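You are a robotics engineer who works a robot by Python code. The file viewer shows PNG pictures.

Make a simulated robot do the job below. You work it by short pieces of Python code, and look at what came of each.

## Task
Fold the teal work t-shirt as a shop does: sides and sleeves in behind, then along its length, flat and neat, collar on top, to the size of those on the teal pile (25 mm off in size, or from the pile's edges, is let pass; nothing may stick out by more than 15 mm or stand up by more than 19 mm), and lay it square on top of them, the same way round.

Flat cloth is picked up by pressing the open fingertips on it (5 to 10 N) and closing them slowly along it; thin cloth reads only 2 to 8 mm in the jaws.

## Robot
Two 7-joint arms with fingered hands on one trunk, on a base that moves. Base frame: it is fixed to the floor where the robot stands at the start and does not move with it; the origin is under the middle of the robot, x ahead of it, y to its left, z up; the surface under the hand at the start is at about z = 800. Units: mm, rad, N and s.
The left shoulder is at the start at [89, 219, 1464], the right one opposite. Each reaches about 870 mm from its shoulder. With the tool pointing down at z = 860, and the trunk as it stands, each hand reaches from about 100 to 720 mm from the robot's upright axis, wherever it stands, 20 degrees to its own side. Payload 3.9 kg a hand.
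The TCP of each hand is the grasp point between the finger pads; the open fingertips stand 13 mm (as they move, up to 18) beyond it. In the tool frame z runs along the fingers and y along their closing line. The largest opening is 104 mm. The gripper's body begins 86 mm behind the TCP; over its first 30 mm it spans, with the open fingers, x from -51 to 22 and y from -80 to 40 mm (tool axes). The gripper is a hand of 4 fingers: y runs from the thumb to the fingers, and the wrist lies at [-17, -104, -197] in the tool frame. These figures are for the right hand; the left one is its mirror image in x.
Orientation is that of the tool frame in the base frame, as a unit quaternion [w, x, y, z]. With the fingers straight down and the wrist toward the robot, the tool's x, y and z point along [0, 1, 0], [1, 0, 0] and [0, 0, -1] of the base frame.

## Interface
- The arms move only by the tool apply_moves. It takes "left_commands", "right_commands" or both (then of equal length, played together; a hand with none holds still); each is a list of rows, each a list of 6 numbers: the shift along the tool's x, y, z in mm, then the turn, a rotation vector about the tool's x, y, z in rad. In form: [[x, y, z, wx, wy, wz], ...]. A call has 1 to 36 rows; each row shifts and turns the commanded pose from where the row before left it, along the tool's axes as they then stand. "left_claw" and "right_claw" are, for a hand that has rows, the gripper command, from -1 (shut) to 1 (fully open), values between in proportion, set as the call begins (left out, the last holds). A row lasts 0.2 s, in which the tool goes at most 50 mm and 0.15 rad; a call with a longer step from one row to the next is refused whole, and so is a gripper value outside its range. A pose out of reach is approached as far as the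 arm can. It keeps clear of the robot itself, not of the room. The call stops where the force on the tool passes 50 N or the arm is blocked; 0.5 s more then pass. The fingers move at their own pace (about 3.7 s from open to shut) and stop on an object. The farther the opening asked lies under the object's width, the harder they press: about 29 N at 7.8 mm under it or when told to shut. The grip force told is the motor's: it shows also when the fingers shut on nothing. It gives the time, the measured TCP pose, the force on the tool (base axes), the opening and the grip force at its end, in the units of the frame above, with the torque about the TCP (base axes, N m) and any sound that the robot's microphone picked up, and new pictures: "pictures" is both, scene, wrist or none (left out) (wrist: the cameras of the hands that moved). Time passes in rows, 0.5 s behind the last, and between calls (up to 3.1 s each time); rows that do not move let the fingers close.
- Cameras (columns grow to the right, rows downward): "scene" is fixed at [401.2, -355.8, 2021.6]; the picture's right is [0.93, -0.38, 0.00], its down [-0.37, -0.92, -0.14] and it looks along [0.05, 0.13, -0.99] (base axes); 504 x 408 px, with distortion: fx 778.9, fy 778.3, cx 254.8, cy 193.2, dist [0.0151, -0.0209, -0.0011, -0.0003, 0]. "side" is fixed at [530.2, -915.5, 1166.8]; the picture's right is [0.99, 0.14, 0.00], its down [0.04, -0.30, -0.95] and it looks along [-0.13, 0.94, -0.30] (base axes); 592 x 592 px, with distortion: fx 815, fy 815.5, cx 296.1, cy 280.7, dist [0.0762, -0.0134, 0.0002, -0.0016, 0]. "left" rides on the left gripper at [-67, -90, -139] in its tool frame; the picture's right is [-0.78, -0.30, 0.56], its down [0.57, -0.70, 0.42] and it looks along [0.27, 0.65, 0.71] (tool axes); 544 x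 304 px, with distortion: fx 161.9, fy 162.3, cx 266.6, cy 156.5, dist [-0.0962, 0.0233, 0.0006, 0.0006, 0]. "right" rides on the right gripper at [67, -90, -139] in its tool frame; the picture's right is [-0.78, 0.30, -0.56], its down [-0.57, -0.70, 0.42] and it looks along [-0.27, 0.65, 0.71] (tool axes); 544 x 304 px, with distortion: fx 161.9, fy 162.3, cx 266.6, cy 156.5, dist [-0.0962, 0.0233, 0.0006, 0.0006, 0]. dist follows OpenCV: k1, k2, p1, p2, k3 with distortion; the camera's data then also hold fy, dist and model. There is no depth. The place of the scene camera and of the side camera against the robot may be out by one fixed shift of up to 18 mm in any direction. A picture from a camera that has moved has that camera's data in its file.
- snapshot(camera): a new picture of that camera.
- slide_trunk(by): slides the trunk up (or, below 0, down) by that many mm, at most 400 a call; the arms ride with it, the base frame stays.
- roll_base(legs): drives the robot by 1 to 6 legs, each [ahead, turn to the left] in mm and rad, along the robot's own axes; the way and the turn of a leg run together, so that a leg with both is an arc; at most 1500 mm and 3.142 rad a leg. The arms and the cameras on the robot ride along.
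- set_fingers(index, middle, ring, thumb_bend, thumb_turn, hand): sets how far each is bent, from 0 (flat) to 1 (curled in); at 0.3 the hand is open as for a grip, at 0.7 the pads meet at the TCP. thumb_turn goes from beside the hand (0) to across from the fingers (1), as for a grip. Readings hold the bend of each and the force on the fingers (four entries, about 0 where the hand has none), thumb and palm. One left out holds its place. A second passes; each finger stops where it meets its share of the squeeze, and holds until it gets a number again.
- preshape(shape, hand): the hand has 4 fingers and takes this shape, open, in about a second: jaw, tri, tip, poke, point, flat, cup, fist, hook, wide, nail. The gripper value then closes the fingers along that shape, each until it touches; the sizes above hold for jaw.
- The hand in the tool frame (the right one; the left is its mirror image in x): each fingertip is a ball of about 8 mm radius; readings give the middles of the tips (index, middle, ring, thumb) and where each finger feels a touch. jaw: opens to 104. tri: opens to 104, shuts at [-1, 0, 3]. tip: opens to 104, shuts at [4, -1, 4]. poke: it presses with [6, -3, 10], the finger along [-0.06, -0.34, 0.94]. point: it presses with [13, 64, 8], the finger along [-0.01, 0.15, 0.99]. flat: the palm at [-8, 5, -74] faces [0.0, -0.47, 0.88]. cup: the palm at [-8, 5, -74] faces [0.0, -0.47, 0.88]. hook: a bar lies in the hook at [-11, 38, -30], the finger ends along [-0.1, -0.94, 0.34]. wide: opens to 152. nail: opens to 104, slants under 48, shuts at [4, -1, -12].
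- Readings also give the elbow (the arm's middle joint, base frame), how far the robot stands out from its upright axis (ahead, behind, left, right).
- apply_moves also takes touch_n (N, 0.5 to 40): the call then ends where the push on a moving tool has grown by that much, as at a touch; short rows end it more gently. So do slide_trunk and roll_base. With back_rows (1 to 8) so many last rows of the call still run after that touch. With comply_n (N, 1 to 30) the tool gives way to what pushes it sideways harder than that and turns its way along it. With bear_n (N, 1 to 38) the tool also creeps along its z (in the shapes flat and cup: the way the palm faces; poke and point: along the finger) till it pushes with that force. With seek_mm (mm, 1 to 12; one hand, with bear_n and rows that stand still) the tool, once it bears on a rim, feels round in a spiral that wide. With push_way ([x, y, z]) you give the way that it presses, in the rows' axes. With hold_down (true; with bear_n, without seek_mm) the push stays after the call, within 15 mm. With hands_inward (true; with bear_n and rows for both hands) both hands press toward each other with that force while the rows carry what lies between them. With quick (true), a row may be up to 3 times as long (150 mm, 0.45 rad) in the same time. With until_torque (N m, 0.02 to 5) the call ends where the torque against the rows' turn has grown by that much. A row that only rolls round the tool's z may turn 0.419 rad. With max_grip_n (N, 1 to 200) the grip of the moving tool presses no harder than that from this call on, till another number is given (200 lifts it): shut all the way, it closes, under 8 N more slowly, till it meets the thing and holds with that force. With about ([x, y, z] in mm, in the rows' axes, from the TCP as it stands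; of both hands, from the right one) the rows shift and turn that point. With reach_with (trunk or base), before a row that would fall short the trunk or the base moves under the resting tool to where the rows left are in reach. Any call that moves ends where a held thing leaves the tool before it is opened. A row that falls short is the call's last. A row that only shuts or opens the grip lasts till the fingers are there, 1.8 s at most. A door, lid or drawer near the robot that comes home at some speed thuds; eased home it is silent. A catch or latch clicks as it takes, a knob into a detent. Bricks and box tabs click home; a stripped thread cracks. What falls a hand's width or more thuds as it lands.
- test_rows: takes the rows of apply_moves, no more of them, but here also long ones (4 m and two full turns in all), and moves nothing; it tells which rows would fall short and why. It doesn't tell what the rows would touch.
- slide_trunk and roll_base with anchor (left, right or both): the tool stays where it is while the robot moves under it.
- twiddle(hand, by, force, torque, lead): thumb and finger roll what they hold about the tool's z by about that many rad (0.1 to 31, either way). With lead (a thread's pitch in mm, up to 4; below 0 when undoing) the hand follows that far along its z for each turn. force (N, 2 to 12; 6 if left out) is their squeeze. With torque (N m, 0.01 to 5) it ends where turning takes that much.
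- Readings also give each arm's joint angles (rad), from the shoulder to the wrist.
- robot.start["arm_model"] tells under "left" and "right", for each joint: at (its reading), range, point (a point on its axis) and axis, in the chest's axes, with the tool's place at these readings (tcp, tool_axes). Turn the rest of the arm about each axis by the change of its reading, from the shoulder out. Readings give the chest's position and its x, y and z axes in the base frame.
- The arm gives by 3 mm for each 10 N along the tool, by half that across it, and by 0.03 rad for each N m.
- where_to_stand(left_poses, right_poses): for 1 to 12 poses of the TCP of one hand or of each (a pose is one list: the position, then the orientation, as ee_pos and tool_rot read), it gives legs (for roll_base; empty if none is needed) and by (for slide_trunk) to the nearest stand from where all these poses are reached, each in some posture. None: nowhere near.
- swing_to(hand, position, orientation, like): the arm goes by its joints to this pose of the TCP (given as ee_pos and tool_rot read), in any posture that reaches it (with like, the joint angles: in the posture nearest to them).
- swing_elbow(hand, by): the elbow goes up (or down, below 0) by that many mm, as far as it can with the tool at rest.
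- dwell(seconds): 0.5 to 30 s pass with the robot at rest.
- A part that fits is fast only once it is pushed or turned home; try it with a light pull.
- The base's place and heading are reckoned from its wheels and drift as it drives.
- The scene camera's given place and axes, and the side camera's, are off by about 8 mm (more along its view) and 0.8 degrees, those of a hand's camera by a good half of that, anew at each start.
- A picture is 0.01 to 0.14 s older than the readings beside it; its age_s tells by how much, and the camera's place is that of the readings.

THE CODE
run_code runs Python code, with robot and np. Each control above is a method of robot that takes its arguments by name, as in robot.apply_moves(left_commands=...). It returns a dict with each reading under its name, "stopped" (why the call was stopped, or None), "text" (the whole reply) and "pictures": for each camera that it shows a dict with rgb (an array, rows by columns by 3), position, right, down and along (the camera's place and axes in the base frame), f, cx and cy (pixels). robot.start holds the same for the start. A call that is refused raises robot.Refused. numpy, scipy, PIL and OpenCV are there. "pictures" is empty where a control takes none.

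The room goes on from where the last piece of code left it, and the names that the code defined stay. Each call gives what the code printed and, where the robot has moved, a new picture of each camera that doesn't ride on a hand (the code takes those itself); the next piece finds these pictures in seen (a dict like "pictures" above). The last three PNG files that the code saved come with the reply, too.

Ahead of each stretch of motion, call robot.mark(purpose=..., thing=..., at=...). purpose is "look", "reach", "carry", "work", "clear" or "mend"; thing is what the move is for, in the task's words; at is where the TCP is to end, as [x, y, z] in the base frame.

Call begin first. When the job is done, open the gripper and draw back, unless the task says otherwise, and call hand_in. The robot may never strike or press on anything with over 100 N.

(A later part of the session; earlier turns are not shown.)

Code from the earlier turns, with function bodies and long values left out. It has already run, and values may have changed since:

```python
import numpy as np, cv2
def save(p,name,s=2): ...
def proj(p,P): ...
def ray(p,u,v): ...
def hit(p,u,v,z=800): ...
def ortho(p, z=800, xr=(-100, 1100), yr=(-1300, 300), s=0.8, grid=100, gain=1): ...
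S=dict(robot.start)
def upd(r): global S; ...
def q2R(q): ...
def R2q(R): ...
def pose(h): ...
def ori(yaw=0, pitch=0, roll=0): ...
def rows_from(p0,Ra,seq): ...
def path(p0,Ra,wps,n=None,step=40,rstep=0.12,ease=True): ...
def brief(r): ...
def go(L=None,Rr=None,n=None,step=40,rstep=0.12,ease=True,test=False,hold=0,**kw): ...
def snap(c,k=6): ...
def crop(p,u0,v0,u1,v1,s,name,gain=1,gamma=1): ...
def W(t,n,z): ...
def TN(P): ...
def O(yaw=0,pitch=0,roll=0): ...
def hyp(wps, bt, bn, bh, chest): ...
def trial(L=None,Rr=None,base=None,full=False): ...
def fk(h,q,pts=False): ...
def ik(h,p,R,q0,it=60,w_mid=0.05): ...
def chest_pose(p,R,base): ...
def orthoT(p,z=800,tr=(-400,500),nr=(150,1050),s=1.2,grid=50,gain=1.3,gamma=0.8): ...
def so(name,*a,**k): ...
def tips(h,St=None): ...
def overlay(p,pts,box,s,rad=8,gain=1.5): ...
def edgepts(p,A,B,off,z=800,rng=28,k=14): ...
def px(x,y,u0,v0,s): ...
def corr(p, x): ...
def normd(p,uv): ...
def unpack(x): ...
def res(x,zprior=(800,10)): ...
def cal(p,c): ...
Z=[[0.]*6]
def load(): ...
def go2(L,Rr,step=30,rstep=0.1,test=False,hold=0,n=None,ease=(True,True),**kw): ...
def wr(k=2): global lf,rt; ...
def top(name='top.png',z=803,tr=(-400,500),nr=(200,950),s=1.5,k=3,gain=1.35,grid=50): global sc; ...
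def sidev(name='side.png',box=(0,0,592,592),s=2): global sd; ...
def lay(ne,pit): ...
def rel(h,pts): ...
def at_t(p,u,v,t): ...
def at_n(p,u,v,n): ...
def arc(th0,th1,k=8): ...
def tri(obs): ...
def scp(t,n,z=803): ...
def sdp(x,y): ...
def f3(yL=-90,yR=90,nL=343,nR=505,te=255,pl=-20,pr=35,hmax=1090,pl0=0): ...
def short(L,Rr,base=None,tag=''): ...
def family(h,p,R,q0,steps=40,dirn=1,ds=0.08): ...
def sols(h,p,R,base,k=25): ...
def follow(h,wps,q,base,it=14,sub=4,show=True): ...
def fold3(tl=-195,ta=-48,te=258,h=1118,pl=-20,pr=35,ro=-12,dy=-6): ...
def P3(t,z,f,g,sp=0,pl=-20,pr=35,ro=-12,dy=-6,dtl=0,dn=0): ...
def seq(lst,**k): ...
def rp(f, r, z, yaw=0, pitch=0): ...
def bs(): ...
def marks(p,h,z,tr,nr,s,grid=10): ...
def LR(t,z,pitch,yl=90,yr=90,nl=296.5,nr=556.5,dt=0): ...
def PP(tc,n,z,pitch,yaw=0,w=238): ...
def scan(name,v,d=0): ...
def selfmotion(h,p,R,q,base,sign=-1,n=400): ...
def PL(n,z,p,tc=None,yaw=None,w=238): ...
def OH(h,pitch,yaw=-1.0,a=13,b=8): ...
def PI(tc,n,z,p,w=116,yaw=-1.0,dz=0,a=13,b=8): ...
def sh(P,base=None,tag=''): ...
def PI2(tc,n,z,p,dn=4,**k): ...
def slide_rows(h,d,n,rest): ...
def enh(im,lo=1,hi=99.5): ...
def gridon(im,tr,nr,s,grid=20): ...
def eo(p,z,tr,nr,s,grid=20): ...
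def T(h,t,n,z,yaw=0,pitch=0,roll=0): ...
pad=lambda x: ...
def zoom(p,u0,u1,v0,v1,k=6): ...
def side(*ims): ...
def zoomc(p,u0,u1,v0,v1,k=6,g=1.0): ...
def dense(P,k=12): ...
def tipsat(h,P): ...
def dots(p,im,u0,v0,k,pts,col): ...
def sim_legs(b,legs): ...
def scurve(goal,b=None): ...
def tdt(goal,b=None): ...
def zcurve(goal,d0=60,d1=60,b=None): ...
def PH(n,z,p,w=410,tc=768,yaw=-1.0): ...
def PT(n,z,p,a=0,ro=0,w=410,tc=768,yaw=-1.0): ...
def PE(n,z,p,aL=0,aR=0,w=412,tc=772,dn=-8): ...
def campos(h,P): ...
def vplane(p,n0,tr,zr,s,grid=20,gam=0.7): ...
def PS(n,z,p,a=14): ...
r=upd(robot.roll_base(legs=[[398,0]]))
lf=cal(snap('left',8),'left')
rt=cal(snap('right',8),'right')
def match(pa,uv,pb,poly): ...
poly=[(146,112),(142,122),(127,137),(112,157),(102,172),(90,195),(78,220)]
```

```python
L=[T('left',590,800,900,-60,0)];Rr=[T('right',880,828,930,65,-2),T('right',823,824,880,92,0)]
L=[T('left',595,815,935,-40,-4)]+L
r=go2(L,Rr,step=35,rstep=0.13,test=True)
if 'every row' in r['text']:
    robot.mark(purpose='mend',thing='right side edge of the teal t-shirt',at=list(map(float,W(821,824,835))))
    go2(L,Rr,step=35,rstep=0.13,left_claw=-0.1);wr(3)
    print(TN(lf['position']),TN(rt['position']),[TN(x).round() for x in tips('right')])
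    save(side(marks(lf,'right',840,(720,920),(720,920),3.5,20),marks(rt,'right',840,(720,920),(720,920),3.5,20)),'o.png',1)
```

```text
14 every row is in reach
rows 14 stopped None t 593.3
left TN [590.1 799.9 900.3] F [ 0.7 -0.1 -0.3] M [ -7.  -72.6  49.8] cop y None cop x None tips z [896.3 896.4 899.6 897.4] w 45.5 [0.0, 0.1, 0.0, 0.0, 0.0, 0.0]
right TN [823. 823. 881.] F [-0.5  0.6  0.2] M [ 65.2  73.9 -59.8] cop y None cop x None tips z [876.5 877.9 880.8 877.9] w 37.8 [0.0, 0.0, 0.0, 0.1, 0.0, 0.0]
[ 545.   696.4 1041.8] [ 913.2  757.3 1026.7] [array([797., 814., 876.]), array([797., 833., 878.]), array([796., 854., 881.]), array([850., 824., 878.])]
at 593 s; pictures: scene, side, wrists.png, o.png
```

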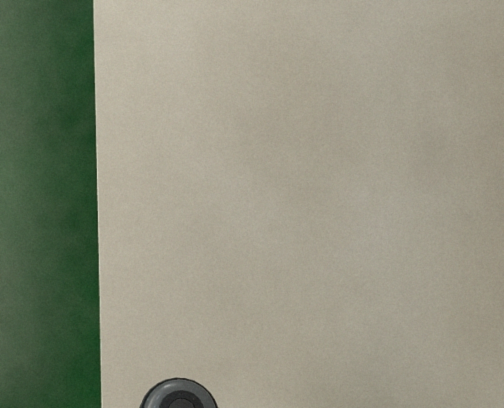

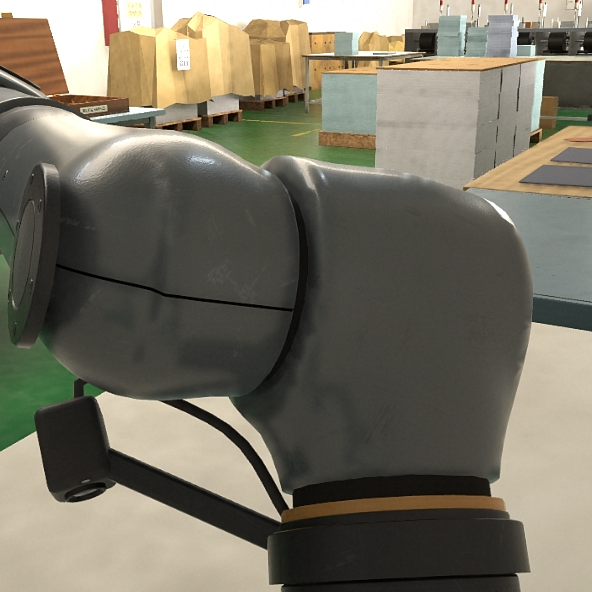

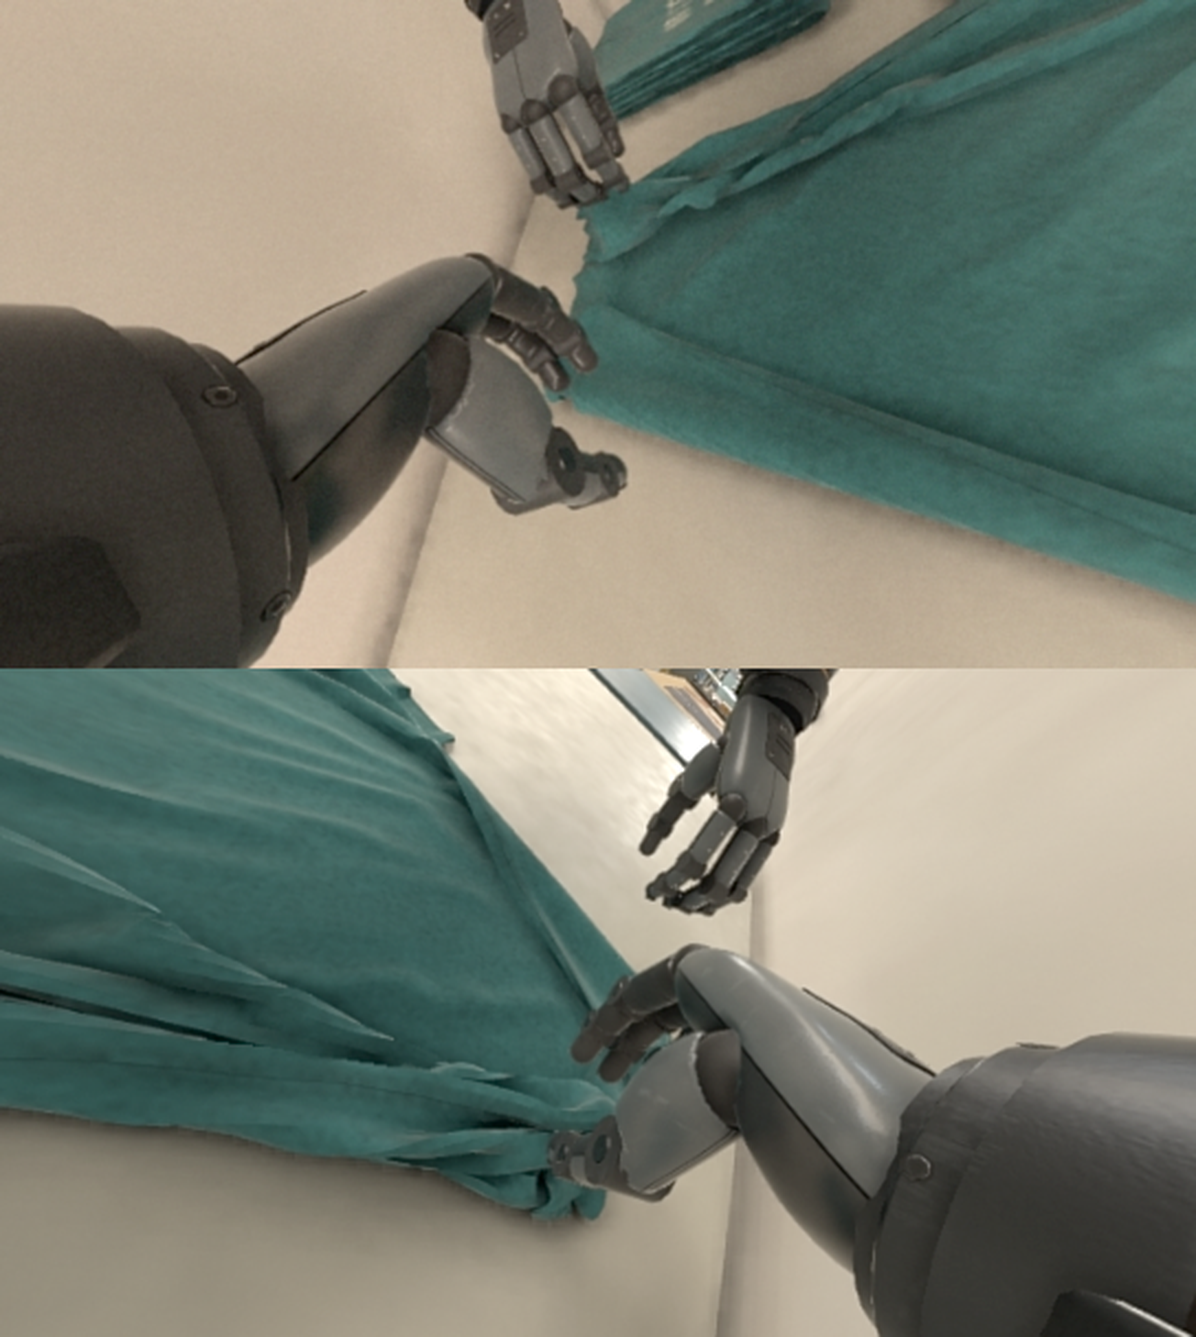

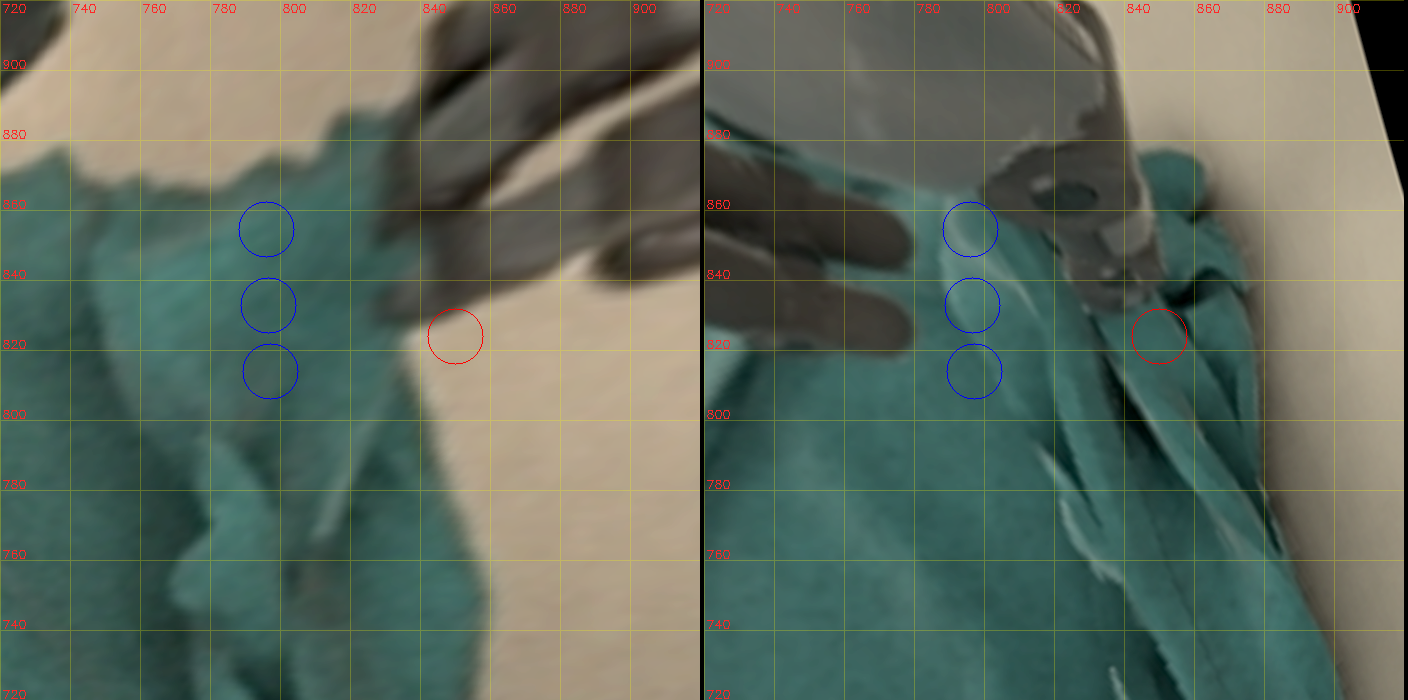

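```python
go(Rr=[T('right',820,818,835,95,0)],step=14);load()
upd(robot.apply_moves(right_commands=Z*8,right_claw=-1,max_grip_n=200));load()
Rr=[T('right',835,820,880,93,0),T('right',890,822,905,90,5),T('right',945,825,895,88,10)]
r=go(Rr=Rr,step=18,test=True)
if 'every row' in r['text']:
    go(Rr=Rr,step=18);load();wr(3)
    save(side(eo(lf,804,(520,1040),(520,1040),1.5,20),eo(rt,804,(520,1040),(520,1040),1.5,20)),'o.png',1)
```

```text
stopped: None
left pos [ 556.9 -823.3  900.5] F [0.8, 0.2, 0.3] w 45.5 gf 0.0
right pos [  497.8 -1046.4   835.1] F [0.4, 0.5, -0.3] w 37.8 gf 0.0
base [-29.8, -829.4, -0.376] chest [-26.2, -828.1, 1248.9] t 594.8
left TN [590.2 799.8 900.5] F [ 0.8 -0.  -0.3] M [ -3.3 -92.3  59.8] cop y None cop x None tips z [896.5 896.6 899.7 897.6] w 45.5 [0.0, 0.0, 0.1, 0.0, 0.0, 0.0]
right TN [820.2 818.5 835.1] F [-0.3  0.6  0.3] M [ 53.7  48.  -40.2] cop y None cop x None tips z [830.5 832.1 835.  832.1] w 37.8 [0.0, 0.0, 0.1, 0.0, 0.1, 0.0]
left TN [590.2 799.8 900.5] F [ 0.7 -0.1 -0.4] M [  4.7 -80.6  59.8] cop y None cop x None tips z [896.5 896.6 899.7 897.6] w 45.5 [0.0, 0.0, 0.0, 0.0, 0.0, 0.0]
right TN [820.3 818.4 835.2] F [-0.2  0.5  0.2] M [ 41.4  40.9 -40.2] cop y None cop x None tips z [831.2 829.4 834.8 831.1] w 0.0 [0.0, 0.0, 0.1, 0.0, 0.0, 0.0]
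12 every row is in reach
right fingertips at the last pose, as now bent (base frame): [[458.0, -1158.0, 892.0], [475.0, -1164.0, 890.0], [490.0, -1175.0, 895.0], [460.0, -1173.0, 890.0]]
stopped: None
left pos [ 556.9 -823.3  900.6] F [0.8, 0.3, 0.4] w 45.5 gf 0.0
right pos [  462.8 -1166.2   895. ] F [0.3, 0.6, -0.2] w 0.0 gf 29.1
base [-29.8, -829.4, -0.376] chest [-26.2, -828.0, 1248.5] t 601.9
left TN [590.2 799.8 900.6] F [ 0.8 -0.1 -0.4] M [ -3.3 -92.3  59.8] cop y None cop x None tips z [896.6 896.7 899.8 897.7] w 45.5 [0.0, 0.1, 0.0, 0.0, 0.1, 0.0]
right TN [944.8 825.5 895. ] F [-0.1  0.6  0.3] M [ 61.3  23.7 -26.1] cop y None cop x None tips z [892.  890.  894.5 889. ] w 0.0 [0.0, 0.0, 0.1, 0.1, 0.1, 0.1]
at 603 s; pictures: scene, side, wrists.png, o.png
```

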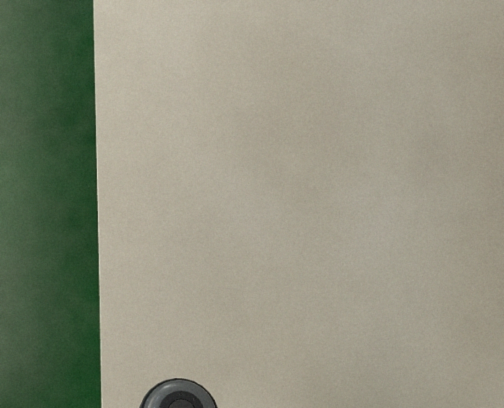

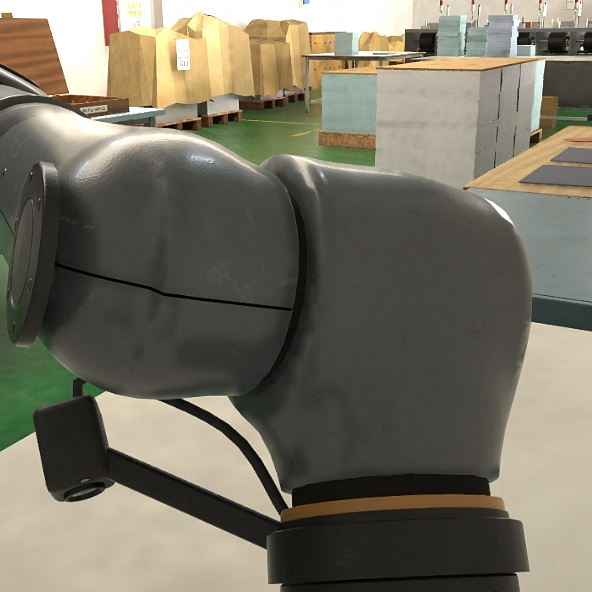

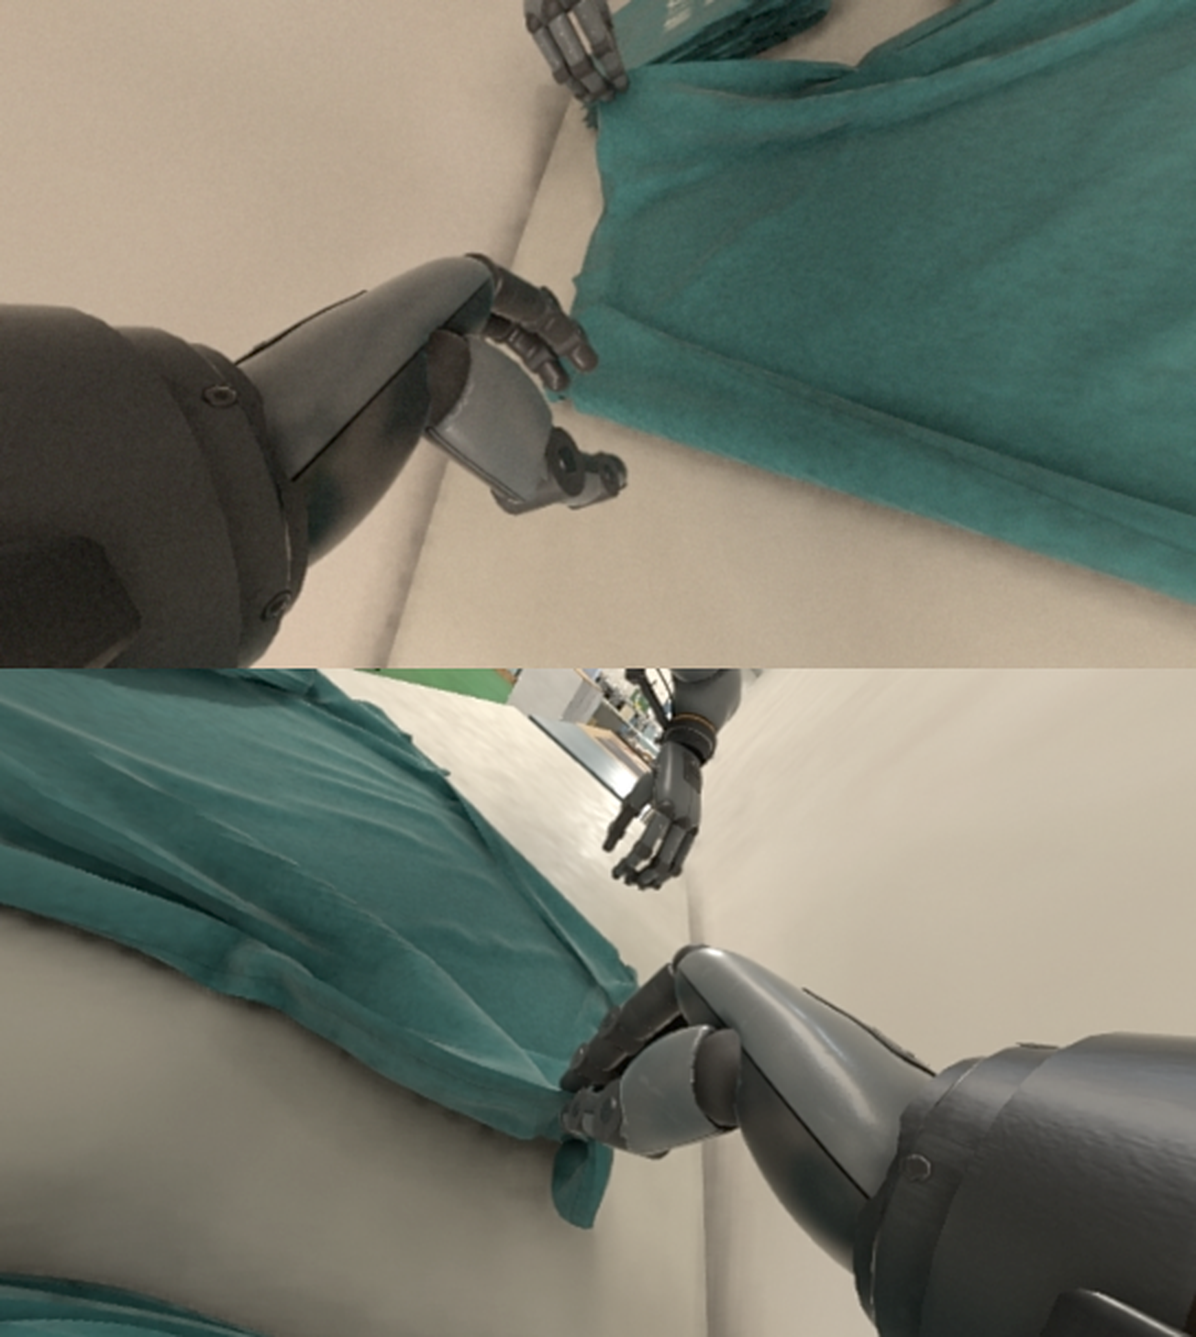

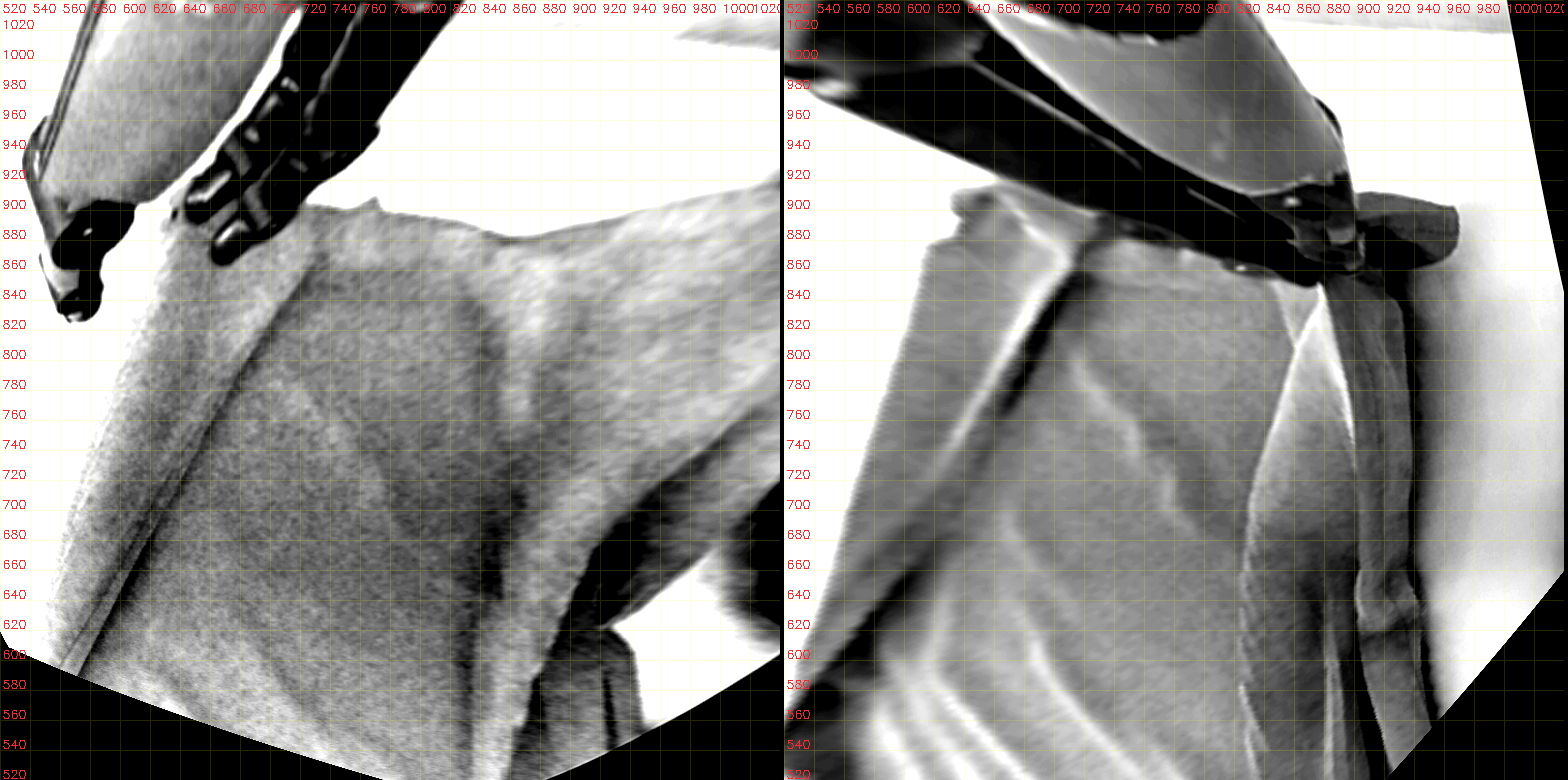

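```python
L=[T('left',655,797,865,-80,0),T('left',671,797,828,-88,0)];Rr=[T('right',962,827,880,88,10),T('right',975,828,866,88,10)]
r=go2(L,Rr,step=20,rstep=0.12,test=True)
if 'every row' in r['text']:
    robot.mark(purpose='mend',thing='left side flap of the teal t-shirt',at=list(map(float,W(671,797,815))))
    go2(L,Rr,step=20,rstep=0.12);wr(2)
    save(side(marks(lf,'left',806,(560,800),(680,920),3,20),marks(rt,'left',806,(560,800),(680,920),3,20)),'o.png',1)
```

```text
8 every row is in reach
rows 8 stopped None t 605.3
left TN [671.3 796.  827.5] F [ 0.7 -0.4 -0.4] M [-33.2 -73.4  40. ] cop y None cop x None tips z [823.5 823.5 826.5 824.7] w 45.5 [0.0, 0.1, 0.0, 0.1, 0.0, 0.0]
right TN [974.9 827.9 865.8] F [-0.6  0.9  0.2] M [ 87.1  98.5 -73.6] cop y None cop x None tips z [862.8 860.9 865.3 859.7] w 0.0 [0.0, 0.0, 0.1, 0.0, 0.1, 0.1]
at 606 s; pictures: scene, side, wrists.png, o.png
```

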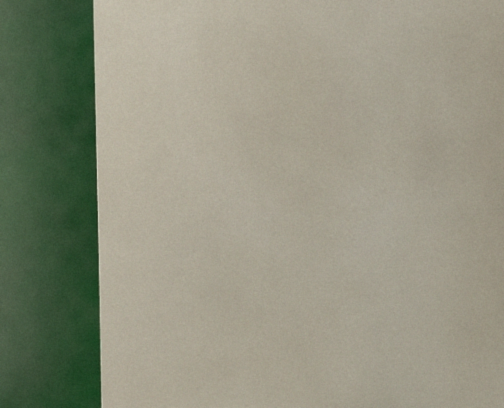

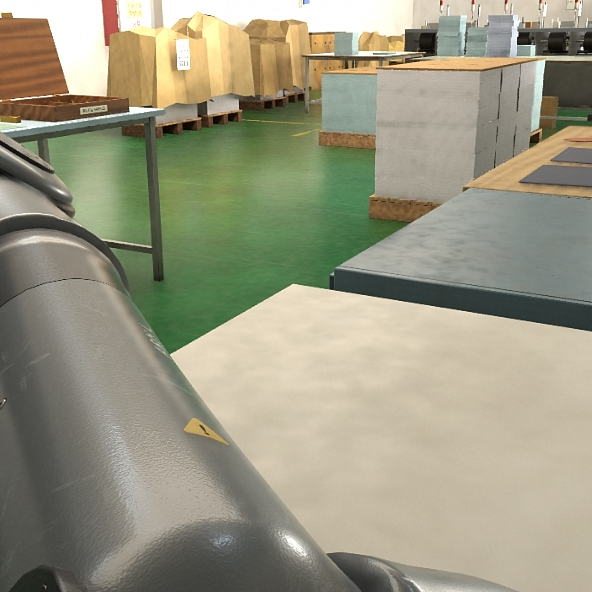

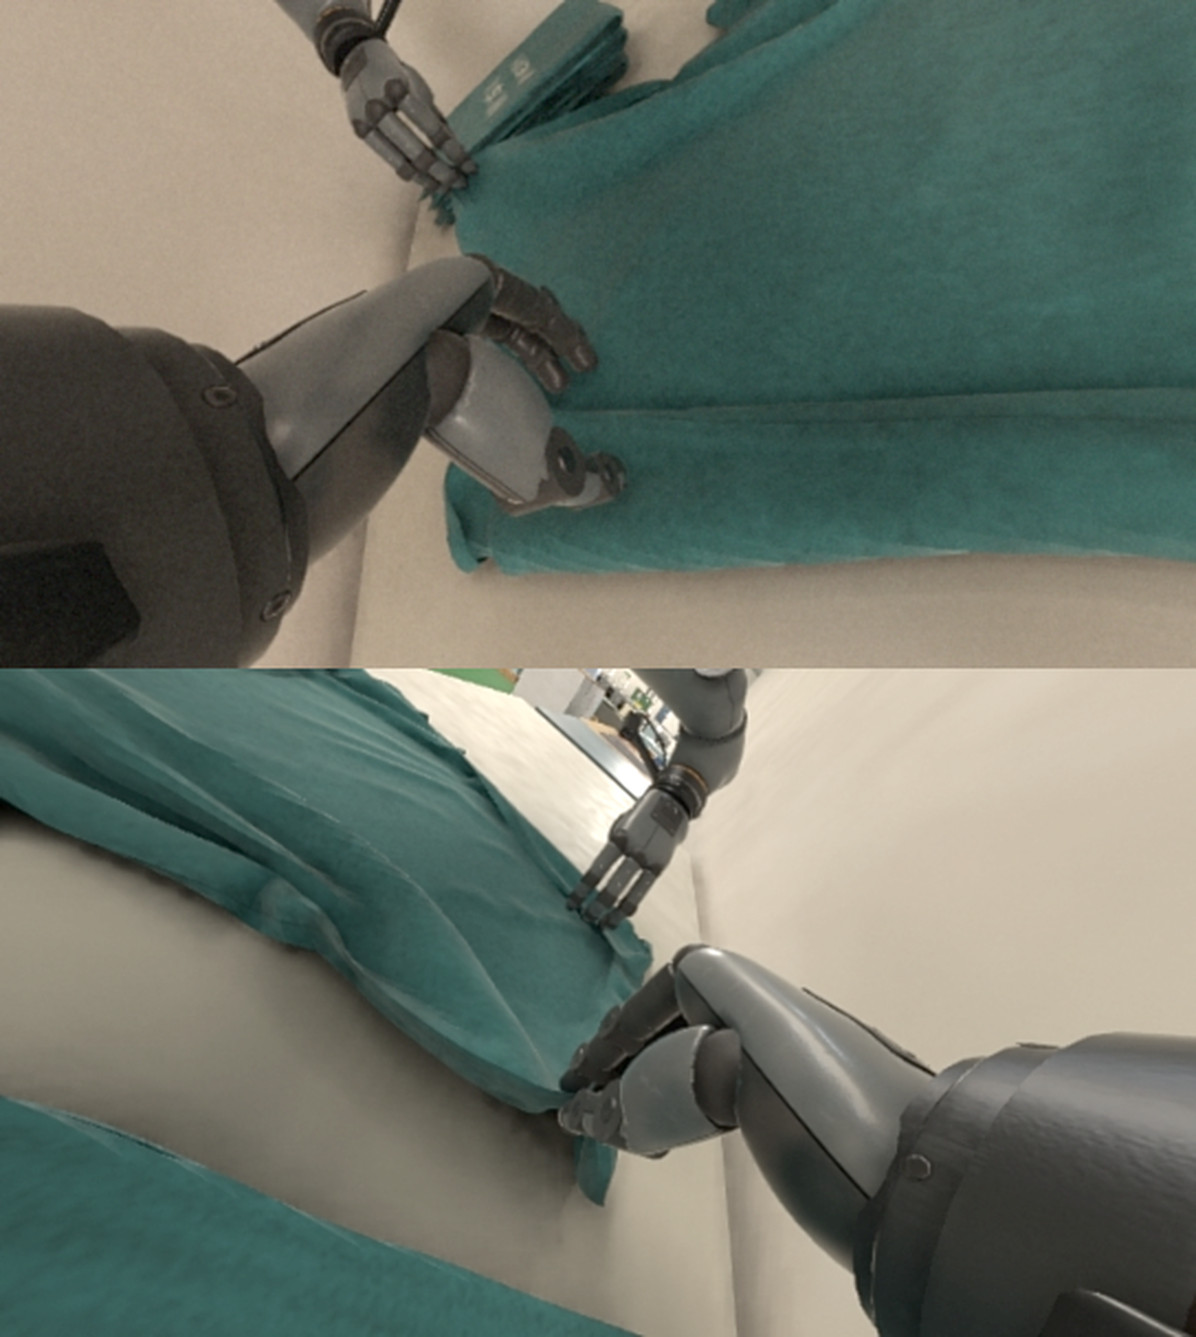

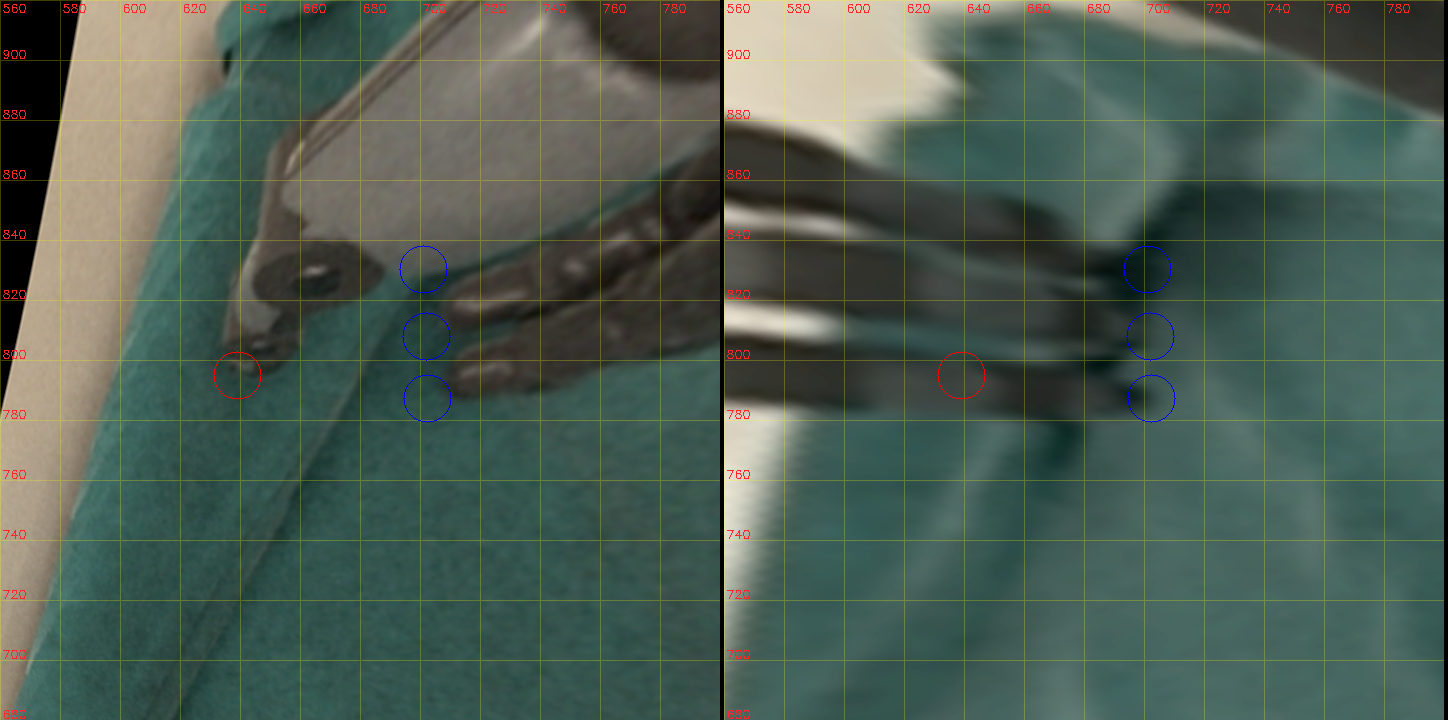

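```python
go(L=[T('left',673,795,823,-90,0)],step=12)
upd(robot.apply_moves(left_commands=Z*5,bear_n=6));load()
upd(robot.apply_moves(left_commands=Z*10,left_claw=-1,bear_n=6,max_grip_n=200));load()
go(L=[T('left',671,795,838,-90,0)],step=12);load();wr(2)
```

```text
stopped: None
left pos [ 525. -900.  823.] F [0.6, 0.1, 0.3] w 45.5 gf 0.0
right pos [  455.2 -1195.5   865.9] F [0.8, 0.5, -0.1] w 0.0 gf 29.1
base [-29.8, -829.4, -0.376] chest [-26.2, -828.2, 1248.5] t 606.7
left TN [672.9 795.3 815.4] F [ 0.  -0.9 -4.8] M [ 77.8 -49.4  20.1] cop y -16.2 cop x -10.3 tips z [811.3 811.3 814.4 812.7] w 45.5 [0.1, 0.0, 0.0, 0.0, 0.0, 0.0]
right TN [974.9 827.7 866.1] F [-0.6  0.7  0.2] M [ 74.   89.4 -55. ] cop y None cop x None tips z [863.1 861.2 865.6 860. ] w 0.0 [0.0, 0.0, 0.1, 0.0, 0.1, 0.0]
left TN [672.5 795.4 815.5] F [-0.4 -1.7 -6.2] M [  8.5 -34.9  40.1] cop y -1.4 cop x -5.6 tips z [811.1 811.6 814.8 812.9] w 0.0 [0.0, 0.1, 0.0, 0.0, 0.0, 0.1]
right TN [974.6 827.3 866.3] F [-0.4  0.7  0. ] M [ 79.5  75.1 -47.3] cop y None cop x None tips z [863.3 861.4 865.8 860.2] w 0.0 [0.1, 0.0, 0.0, 0.0, 0.1, 0.1]
stopped: None
left pos [ 524.6 -898.5  835.8] F [0.8, 0.3, 0.1] w 0.0 gf 29.0
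right pos [  455.1 -1195.3   866. ] F [0.6, 0.5, -0.2] w 0.0 gf 29.0
base [-29.8, -829.4, -0.376] chest [-26.4, -828.0, 1248.6] t 614.2
left TN [671.8 794.4 835.8] F [ 0.7 -0.5 -0.1] M [-67.4 -71.6  60.3] cop y None cop x None tips z [831.4 831.8 835.  833.2] w 0.0 [0.0, 0.1, 0.0, 0.0, 0.1, 0.0]
right TN [974.8 828.  866. ] F [-0.4  0.6  0.3] M [ 57.5  72.9 -47.7] cop y None cop x None tips z [863.  861.1 865.5 859.9] w 0.0 [0.1, 0.0, 0.0, 0.0, 0.0, 0.0]
at 615 s; pictures: scene, side, wrists.png
```

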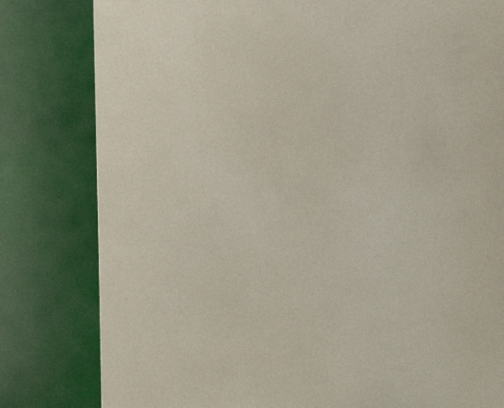

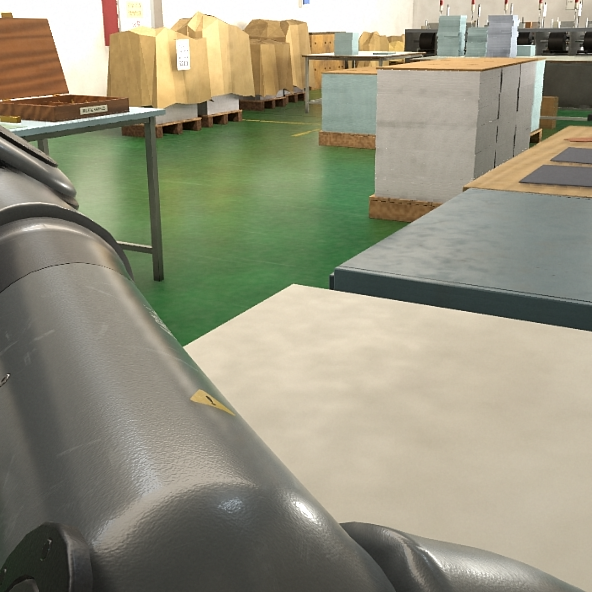

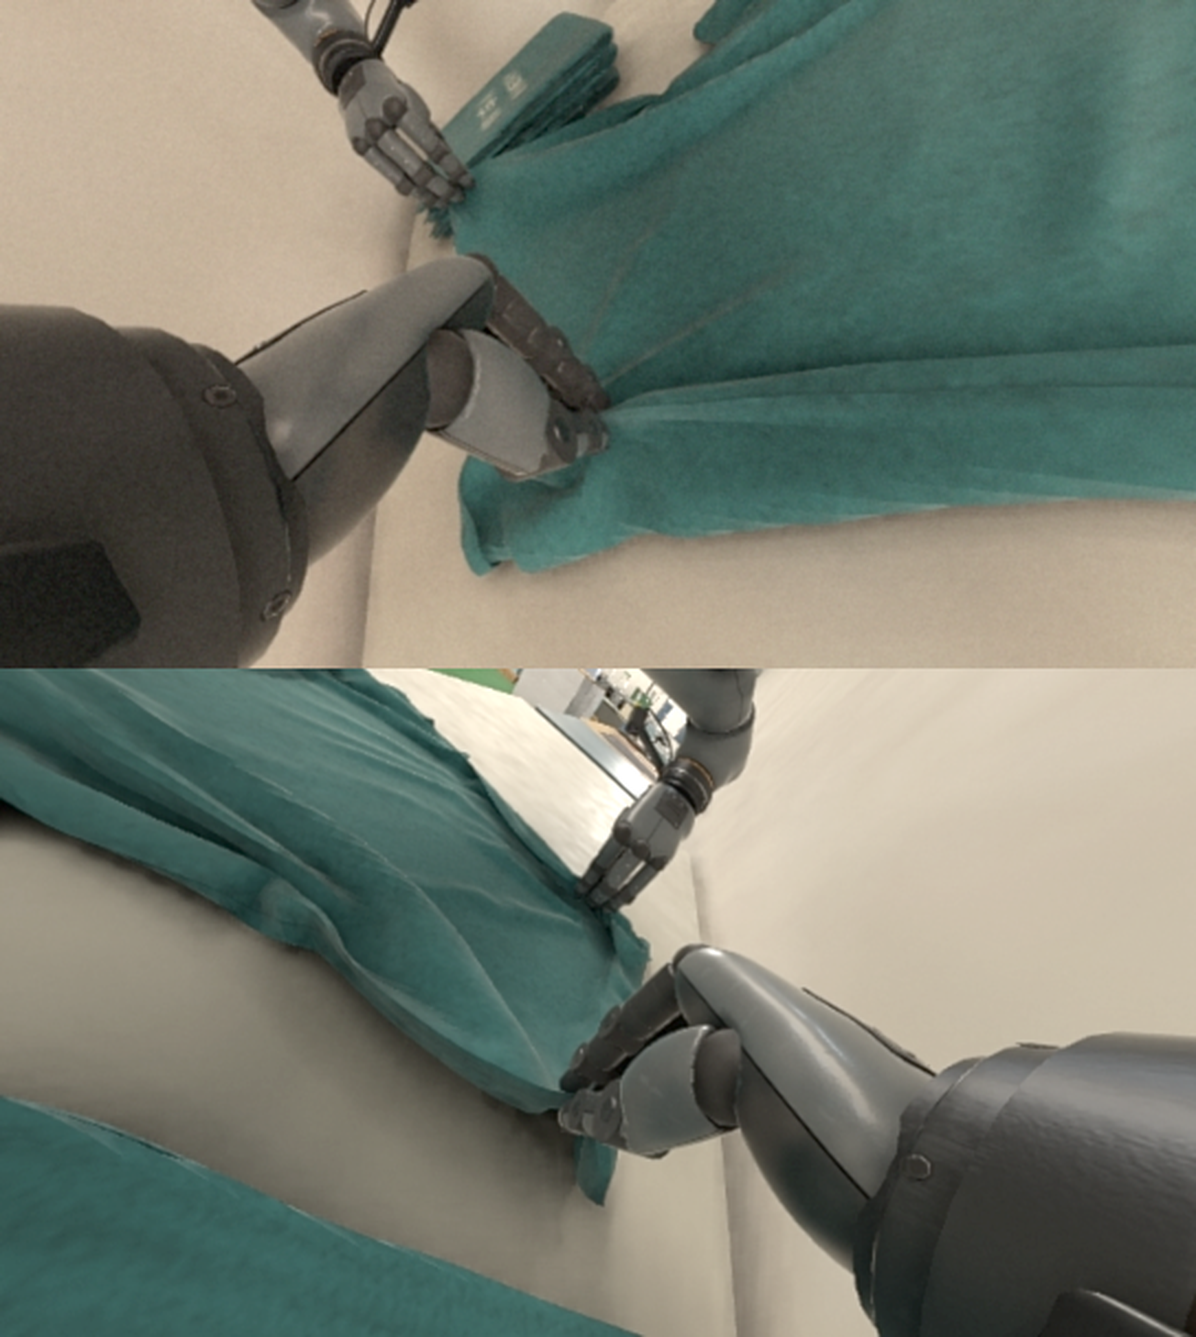

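```python
upd(robot.apply_moves(left_commands=Z*2,left_claw=-1,max_grip_n=1.5));print(S['left_gripper_force'],S['right_gripper_force'])
upd(robot.apply_moves(left_commands=slide_rows('left',W(-72,0,24),12,1)));load();print(S['stopped'],S['left_gripper_force']);wr(2)
```

```text
4.3 29.2
left TN [599.5 794.9 858.9] F [ 0.6 -0.1  0.1] M [-48.1 -46.7  50.1] cop y None cop x None tips z [855.  853.5 858.1 854.6] w 0.0 [0.0, 0.0, 0.1, 0.0, 0.0, 0.1]
right TN [974.5 827.9 865.9] F [-0.5  0.8  0.2] M [ 92.8  82.2 -56. ] cop y None cop x None tips z [862.9 861.  865.4 859.8] w 0.0 [0.0, 0.1, 0.1, 0.0, 0.0, 0.0]
None 0.9
at 619 s; pictures: scene, side, wrists.png
```

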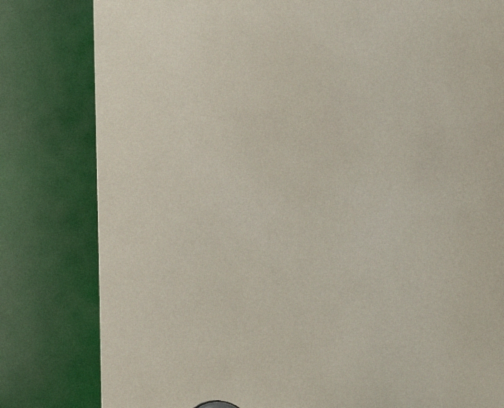

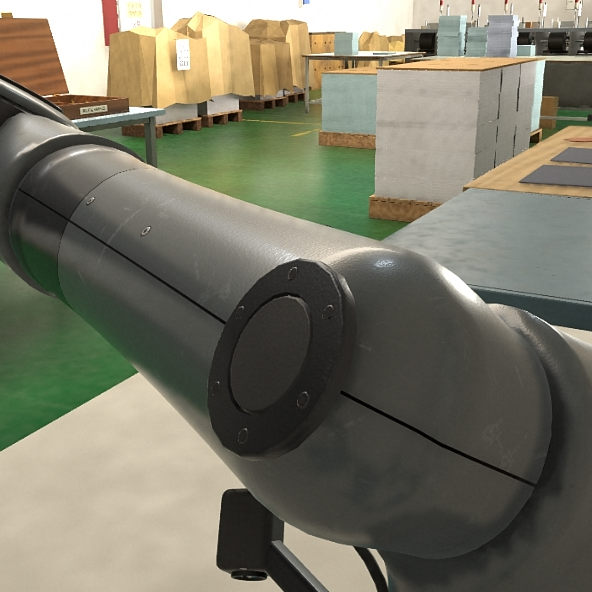

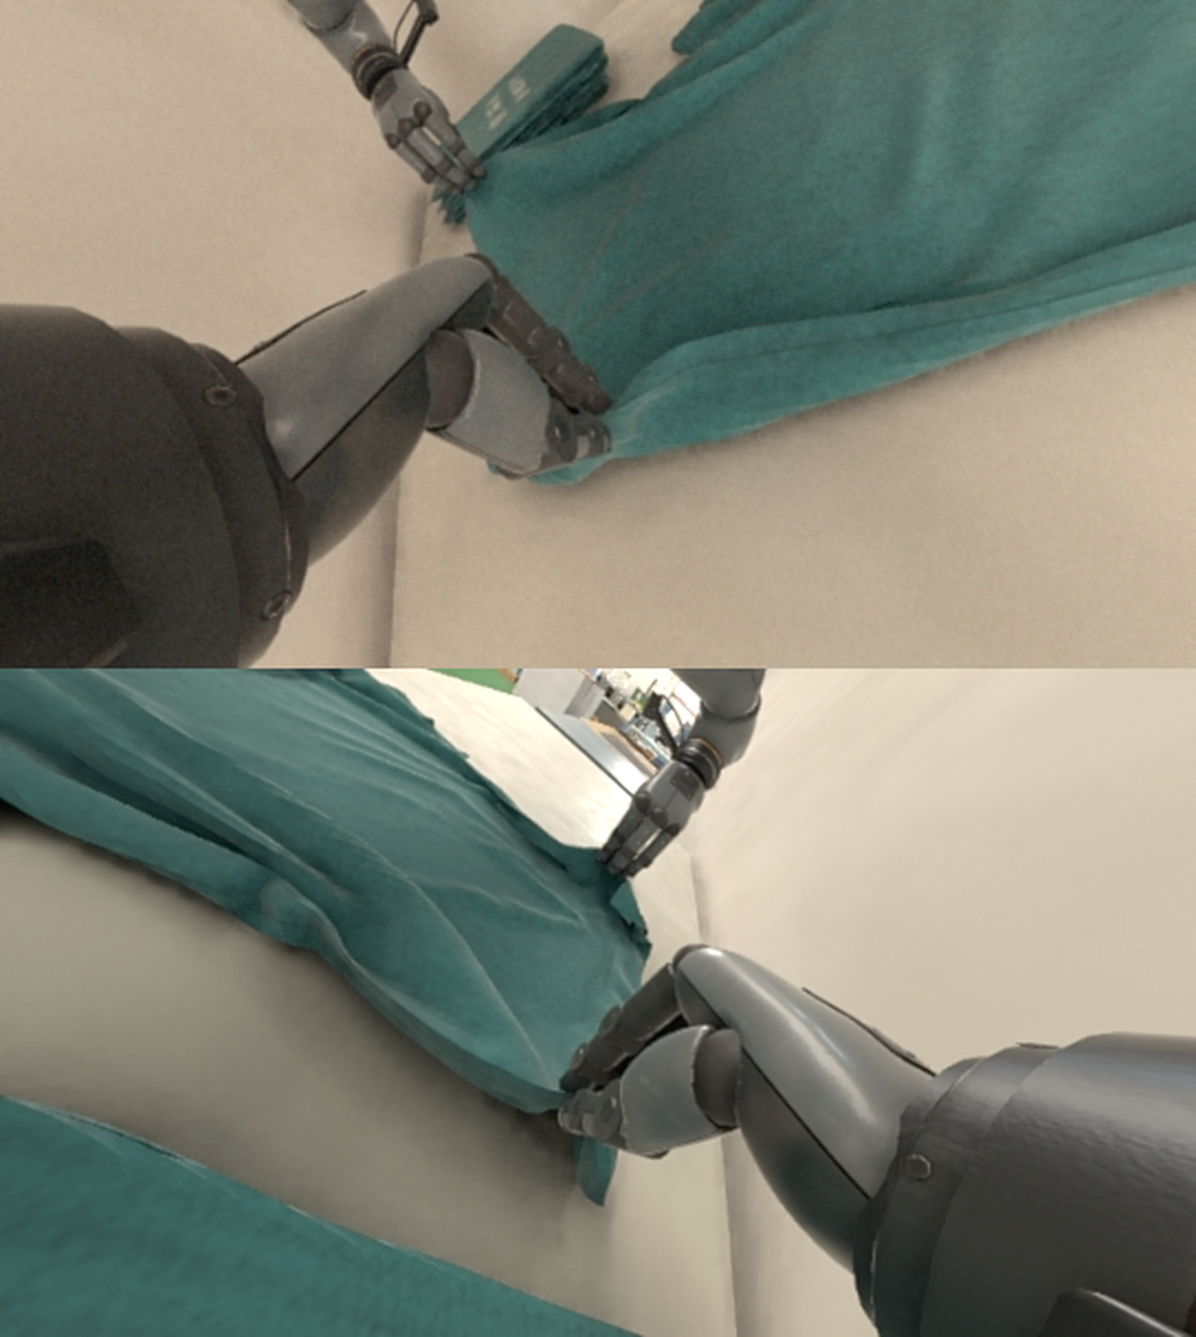

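```python
upd(robot.apply_moves(left_commands=Z*3,left_claw=-1,max_grip_n=200));print(S['left_gripper_force'])
L=[T('left',555,815,880,-90,8),T('left',533,835,905,-88,15),T('left',531,838,975,-86,20)];Rr=[T('right',975,830,880,88,12),T('right',976,834,905,87,15),T('right',976,836,975,85,20)]
r=go2(L,Rr,step=16,rstep=0.1,test=True)
if 'every row' in r['text']:
    robot.mark(purpose='mend',thing='hem of the teal t-shirt',at=list(map(float,Rr[-1][0])))
    go2(L,Rr,step=16,rstep=0.1);wr(3)
```

```text
28.9
13 every row is in reach
rows 13 stopped None t 623.3
left TN [530.8 838.1 974.6] F [ 0.6 -0.4  0.5] M [-89.2 -85.2  64.6] cop y None cop x None tips z [971.6 970.  974.5 968.7] w 0.0 [0.1, 0.0, 0.0, 0.0, 0.0, 0.0]
right TN [976.4 835.2 974.6] F [-0.4  1.1  0.8] M [ 82.5  81.7 -45. ] cop y None cop x None tips z [972.7 971.  974.7 967.3] w 0.0 [0.0, 0.1, 0.0, 0.0, 0.1, 0.0]
at 624 s; pictures: scene, side, wrists.png
```

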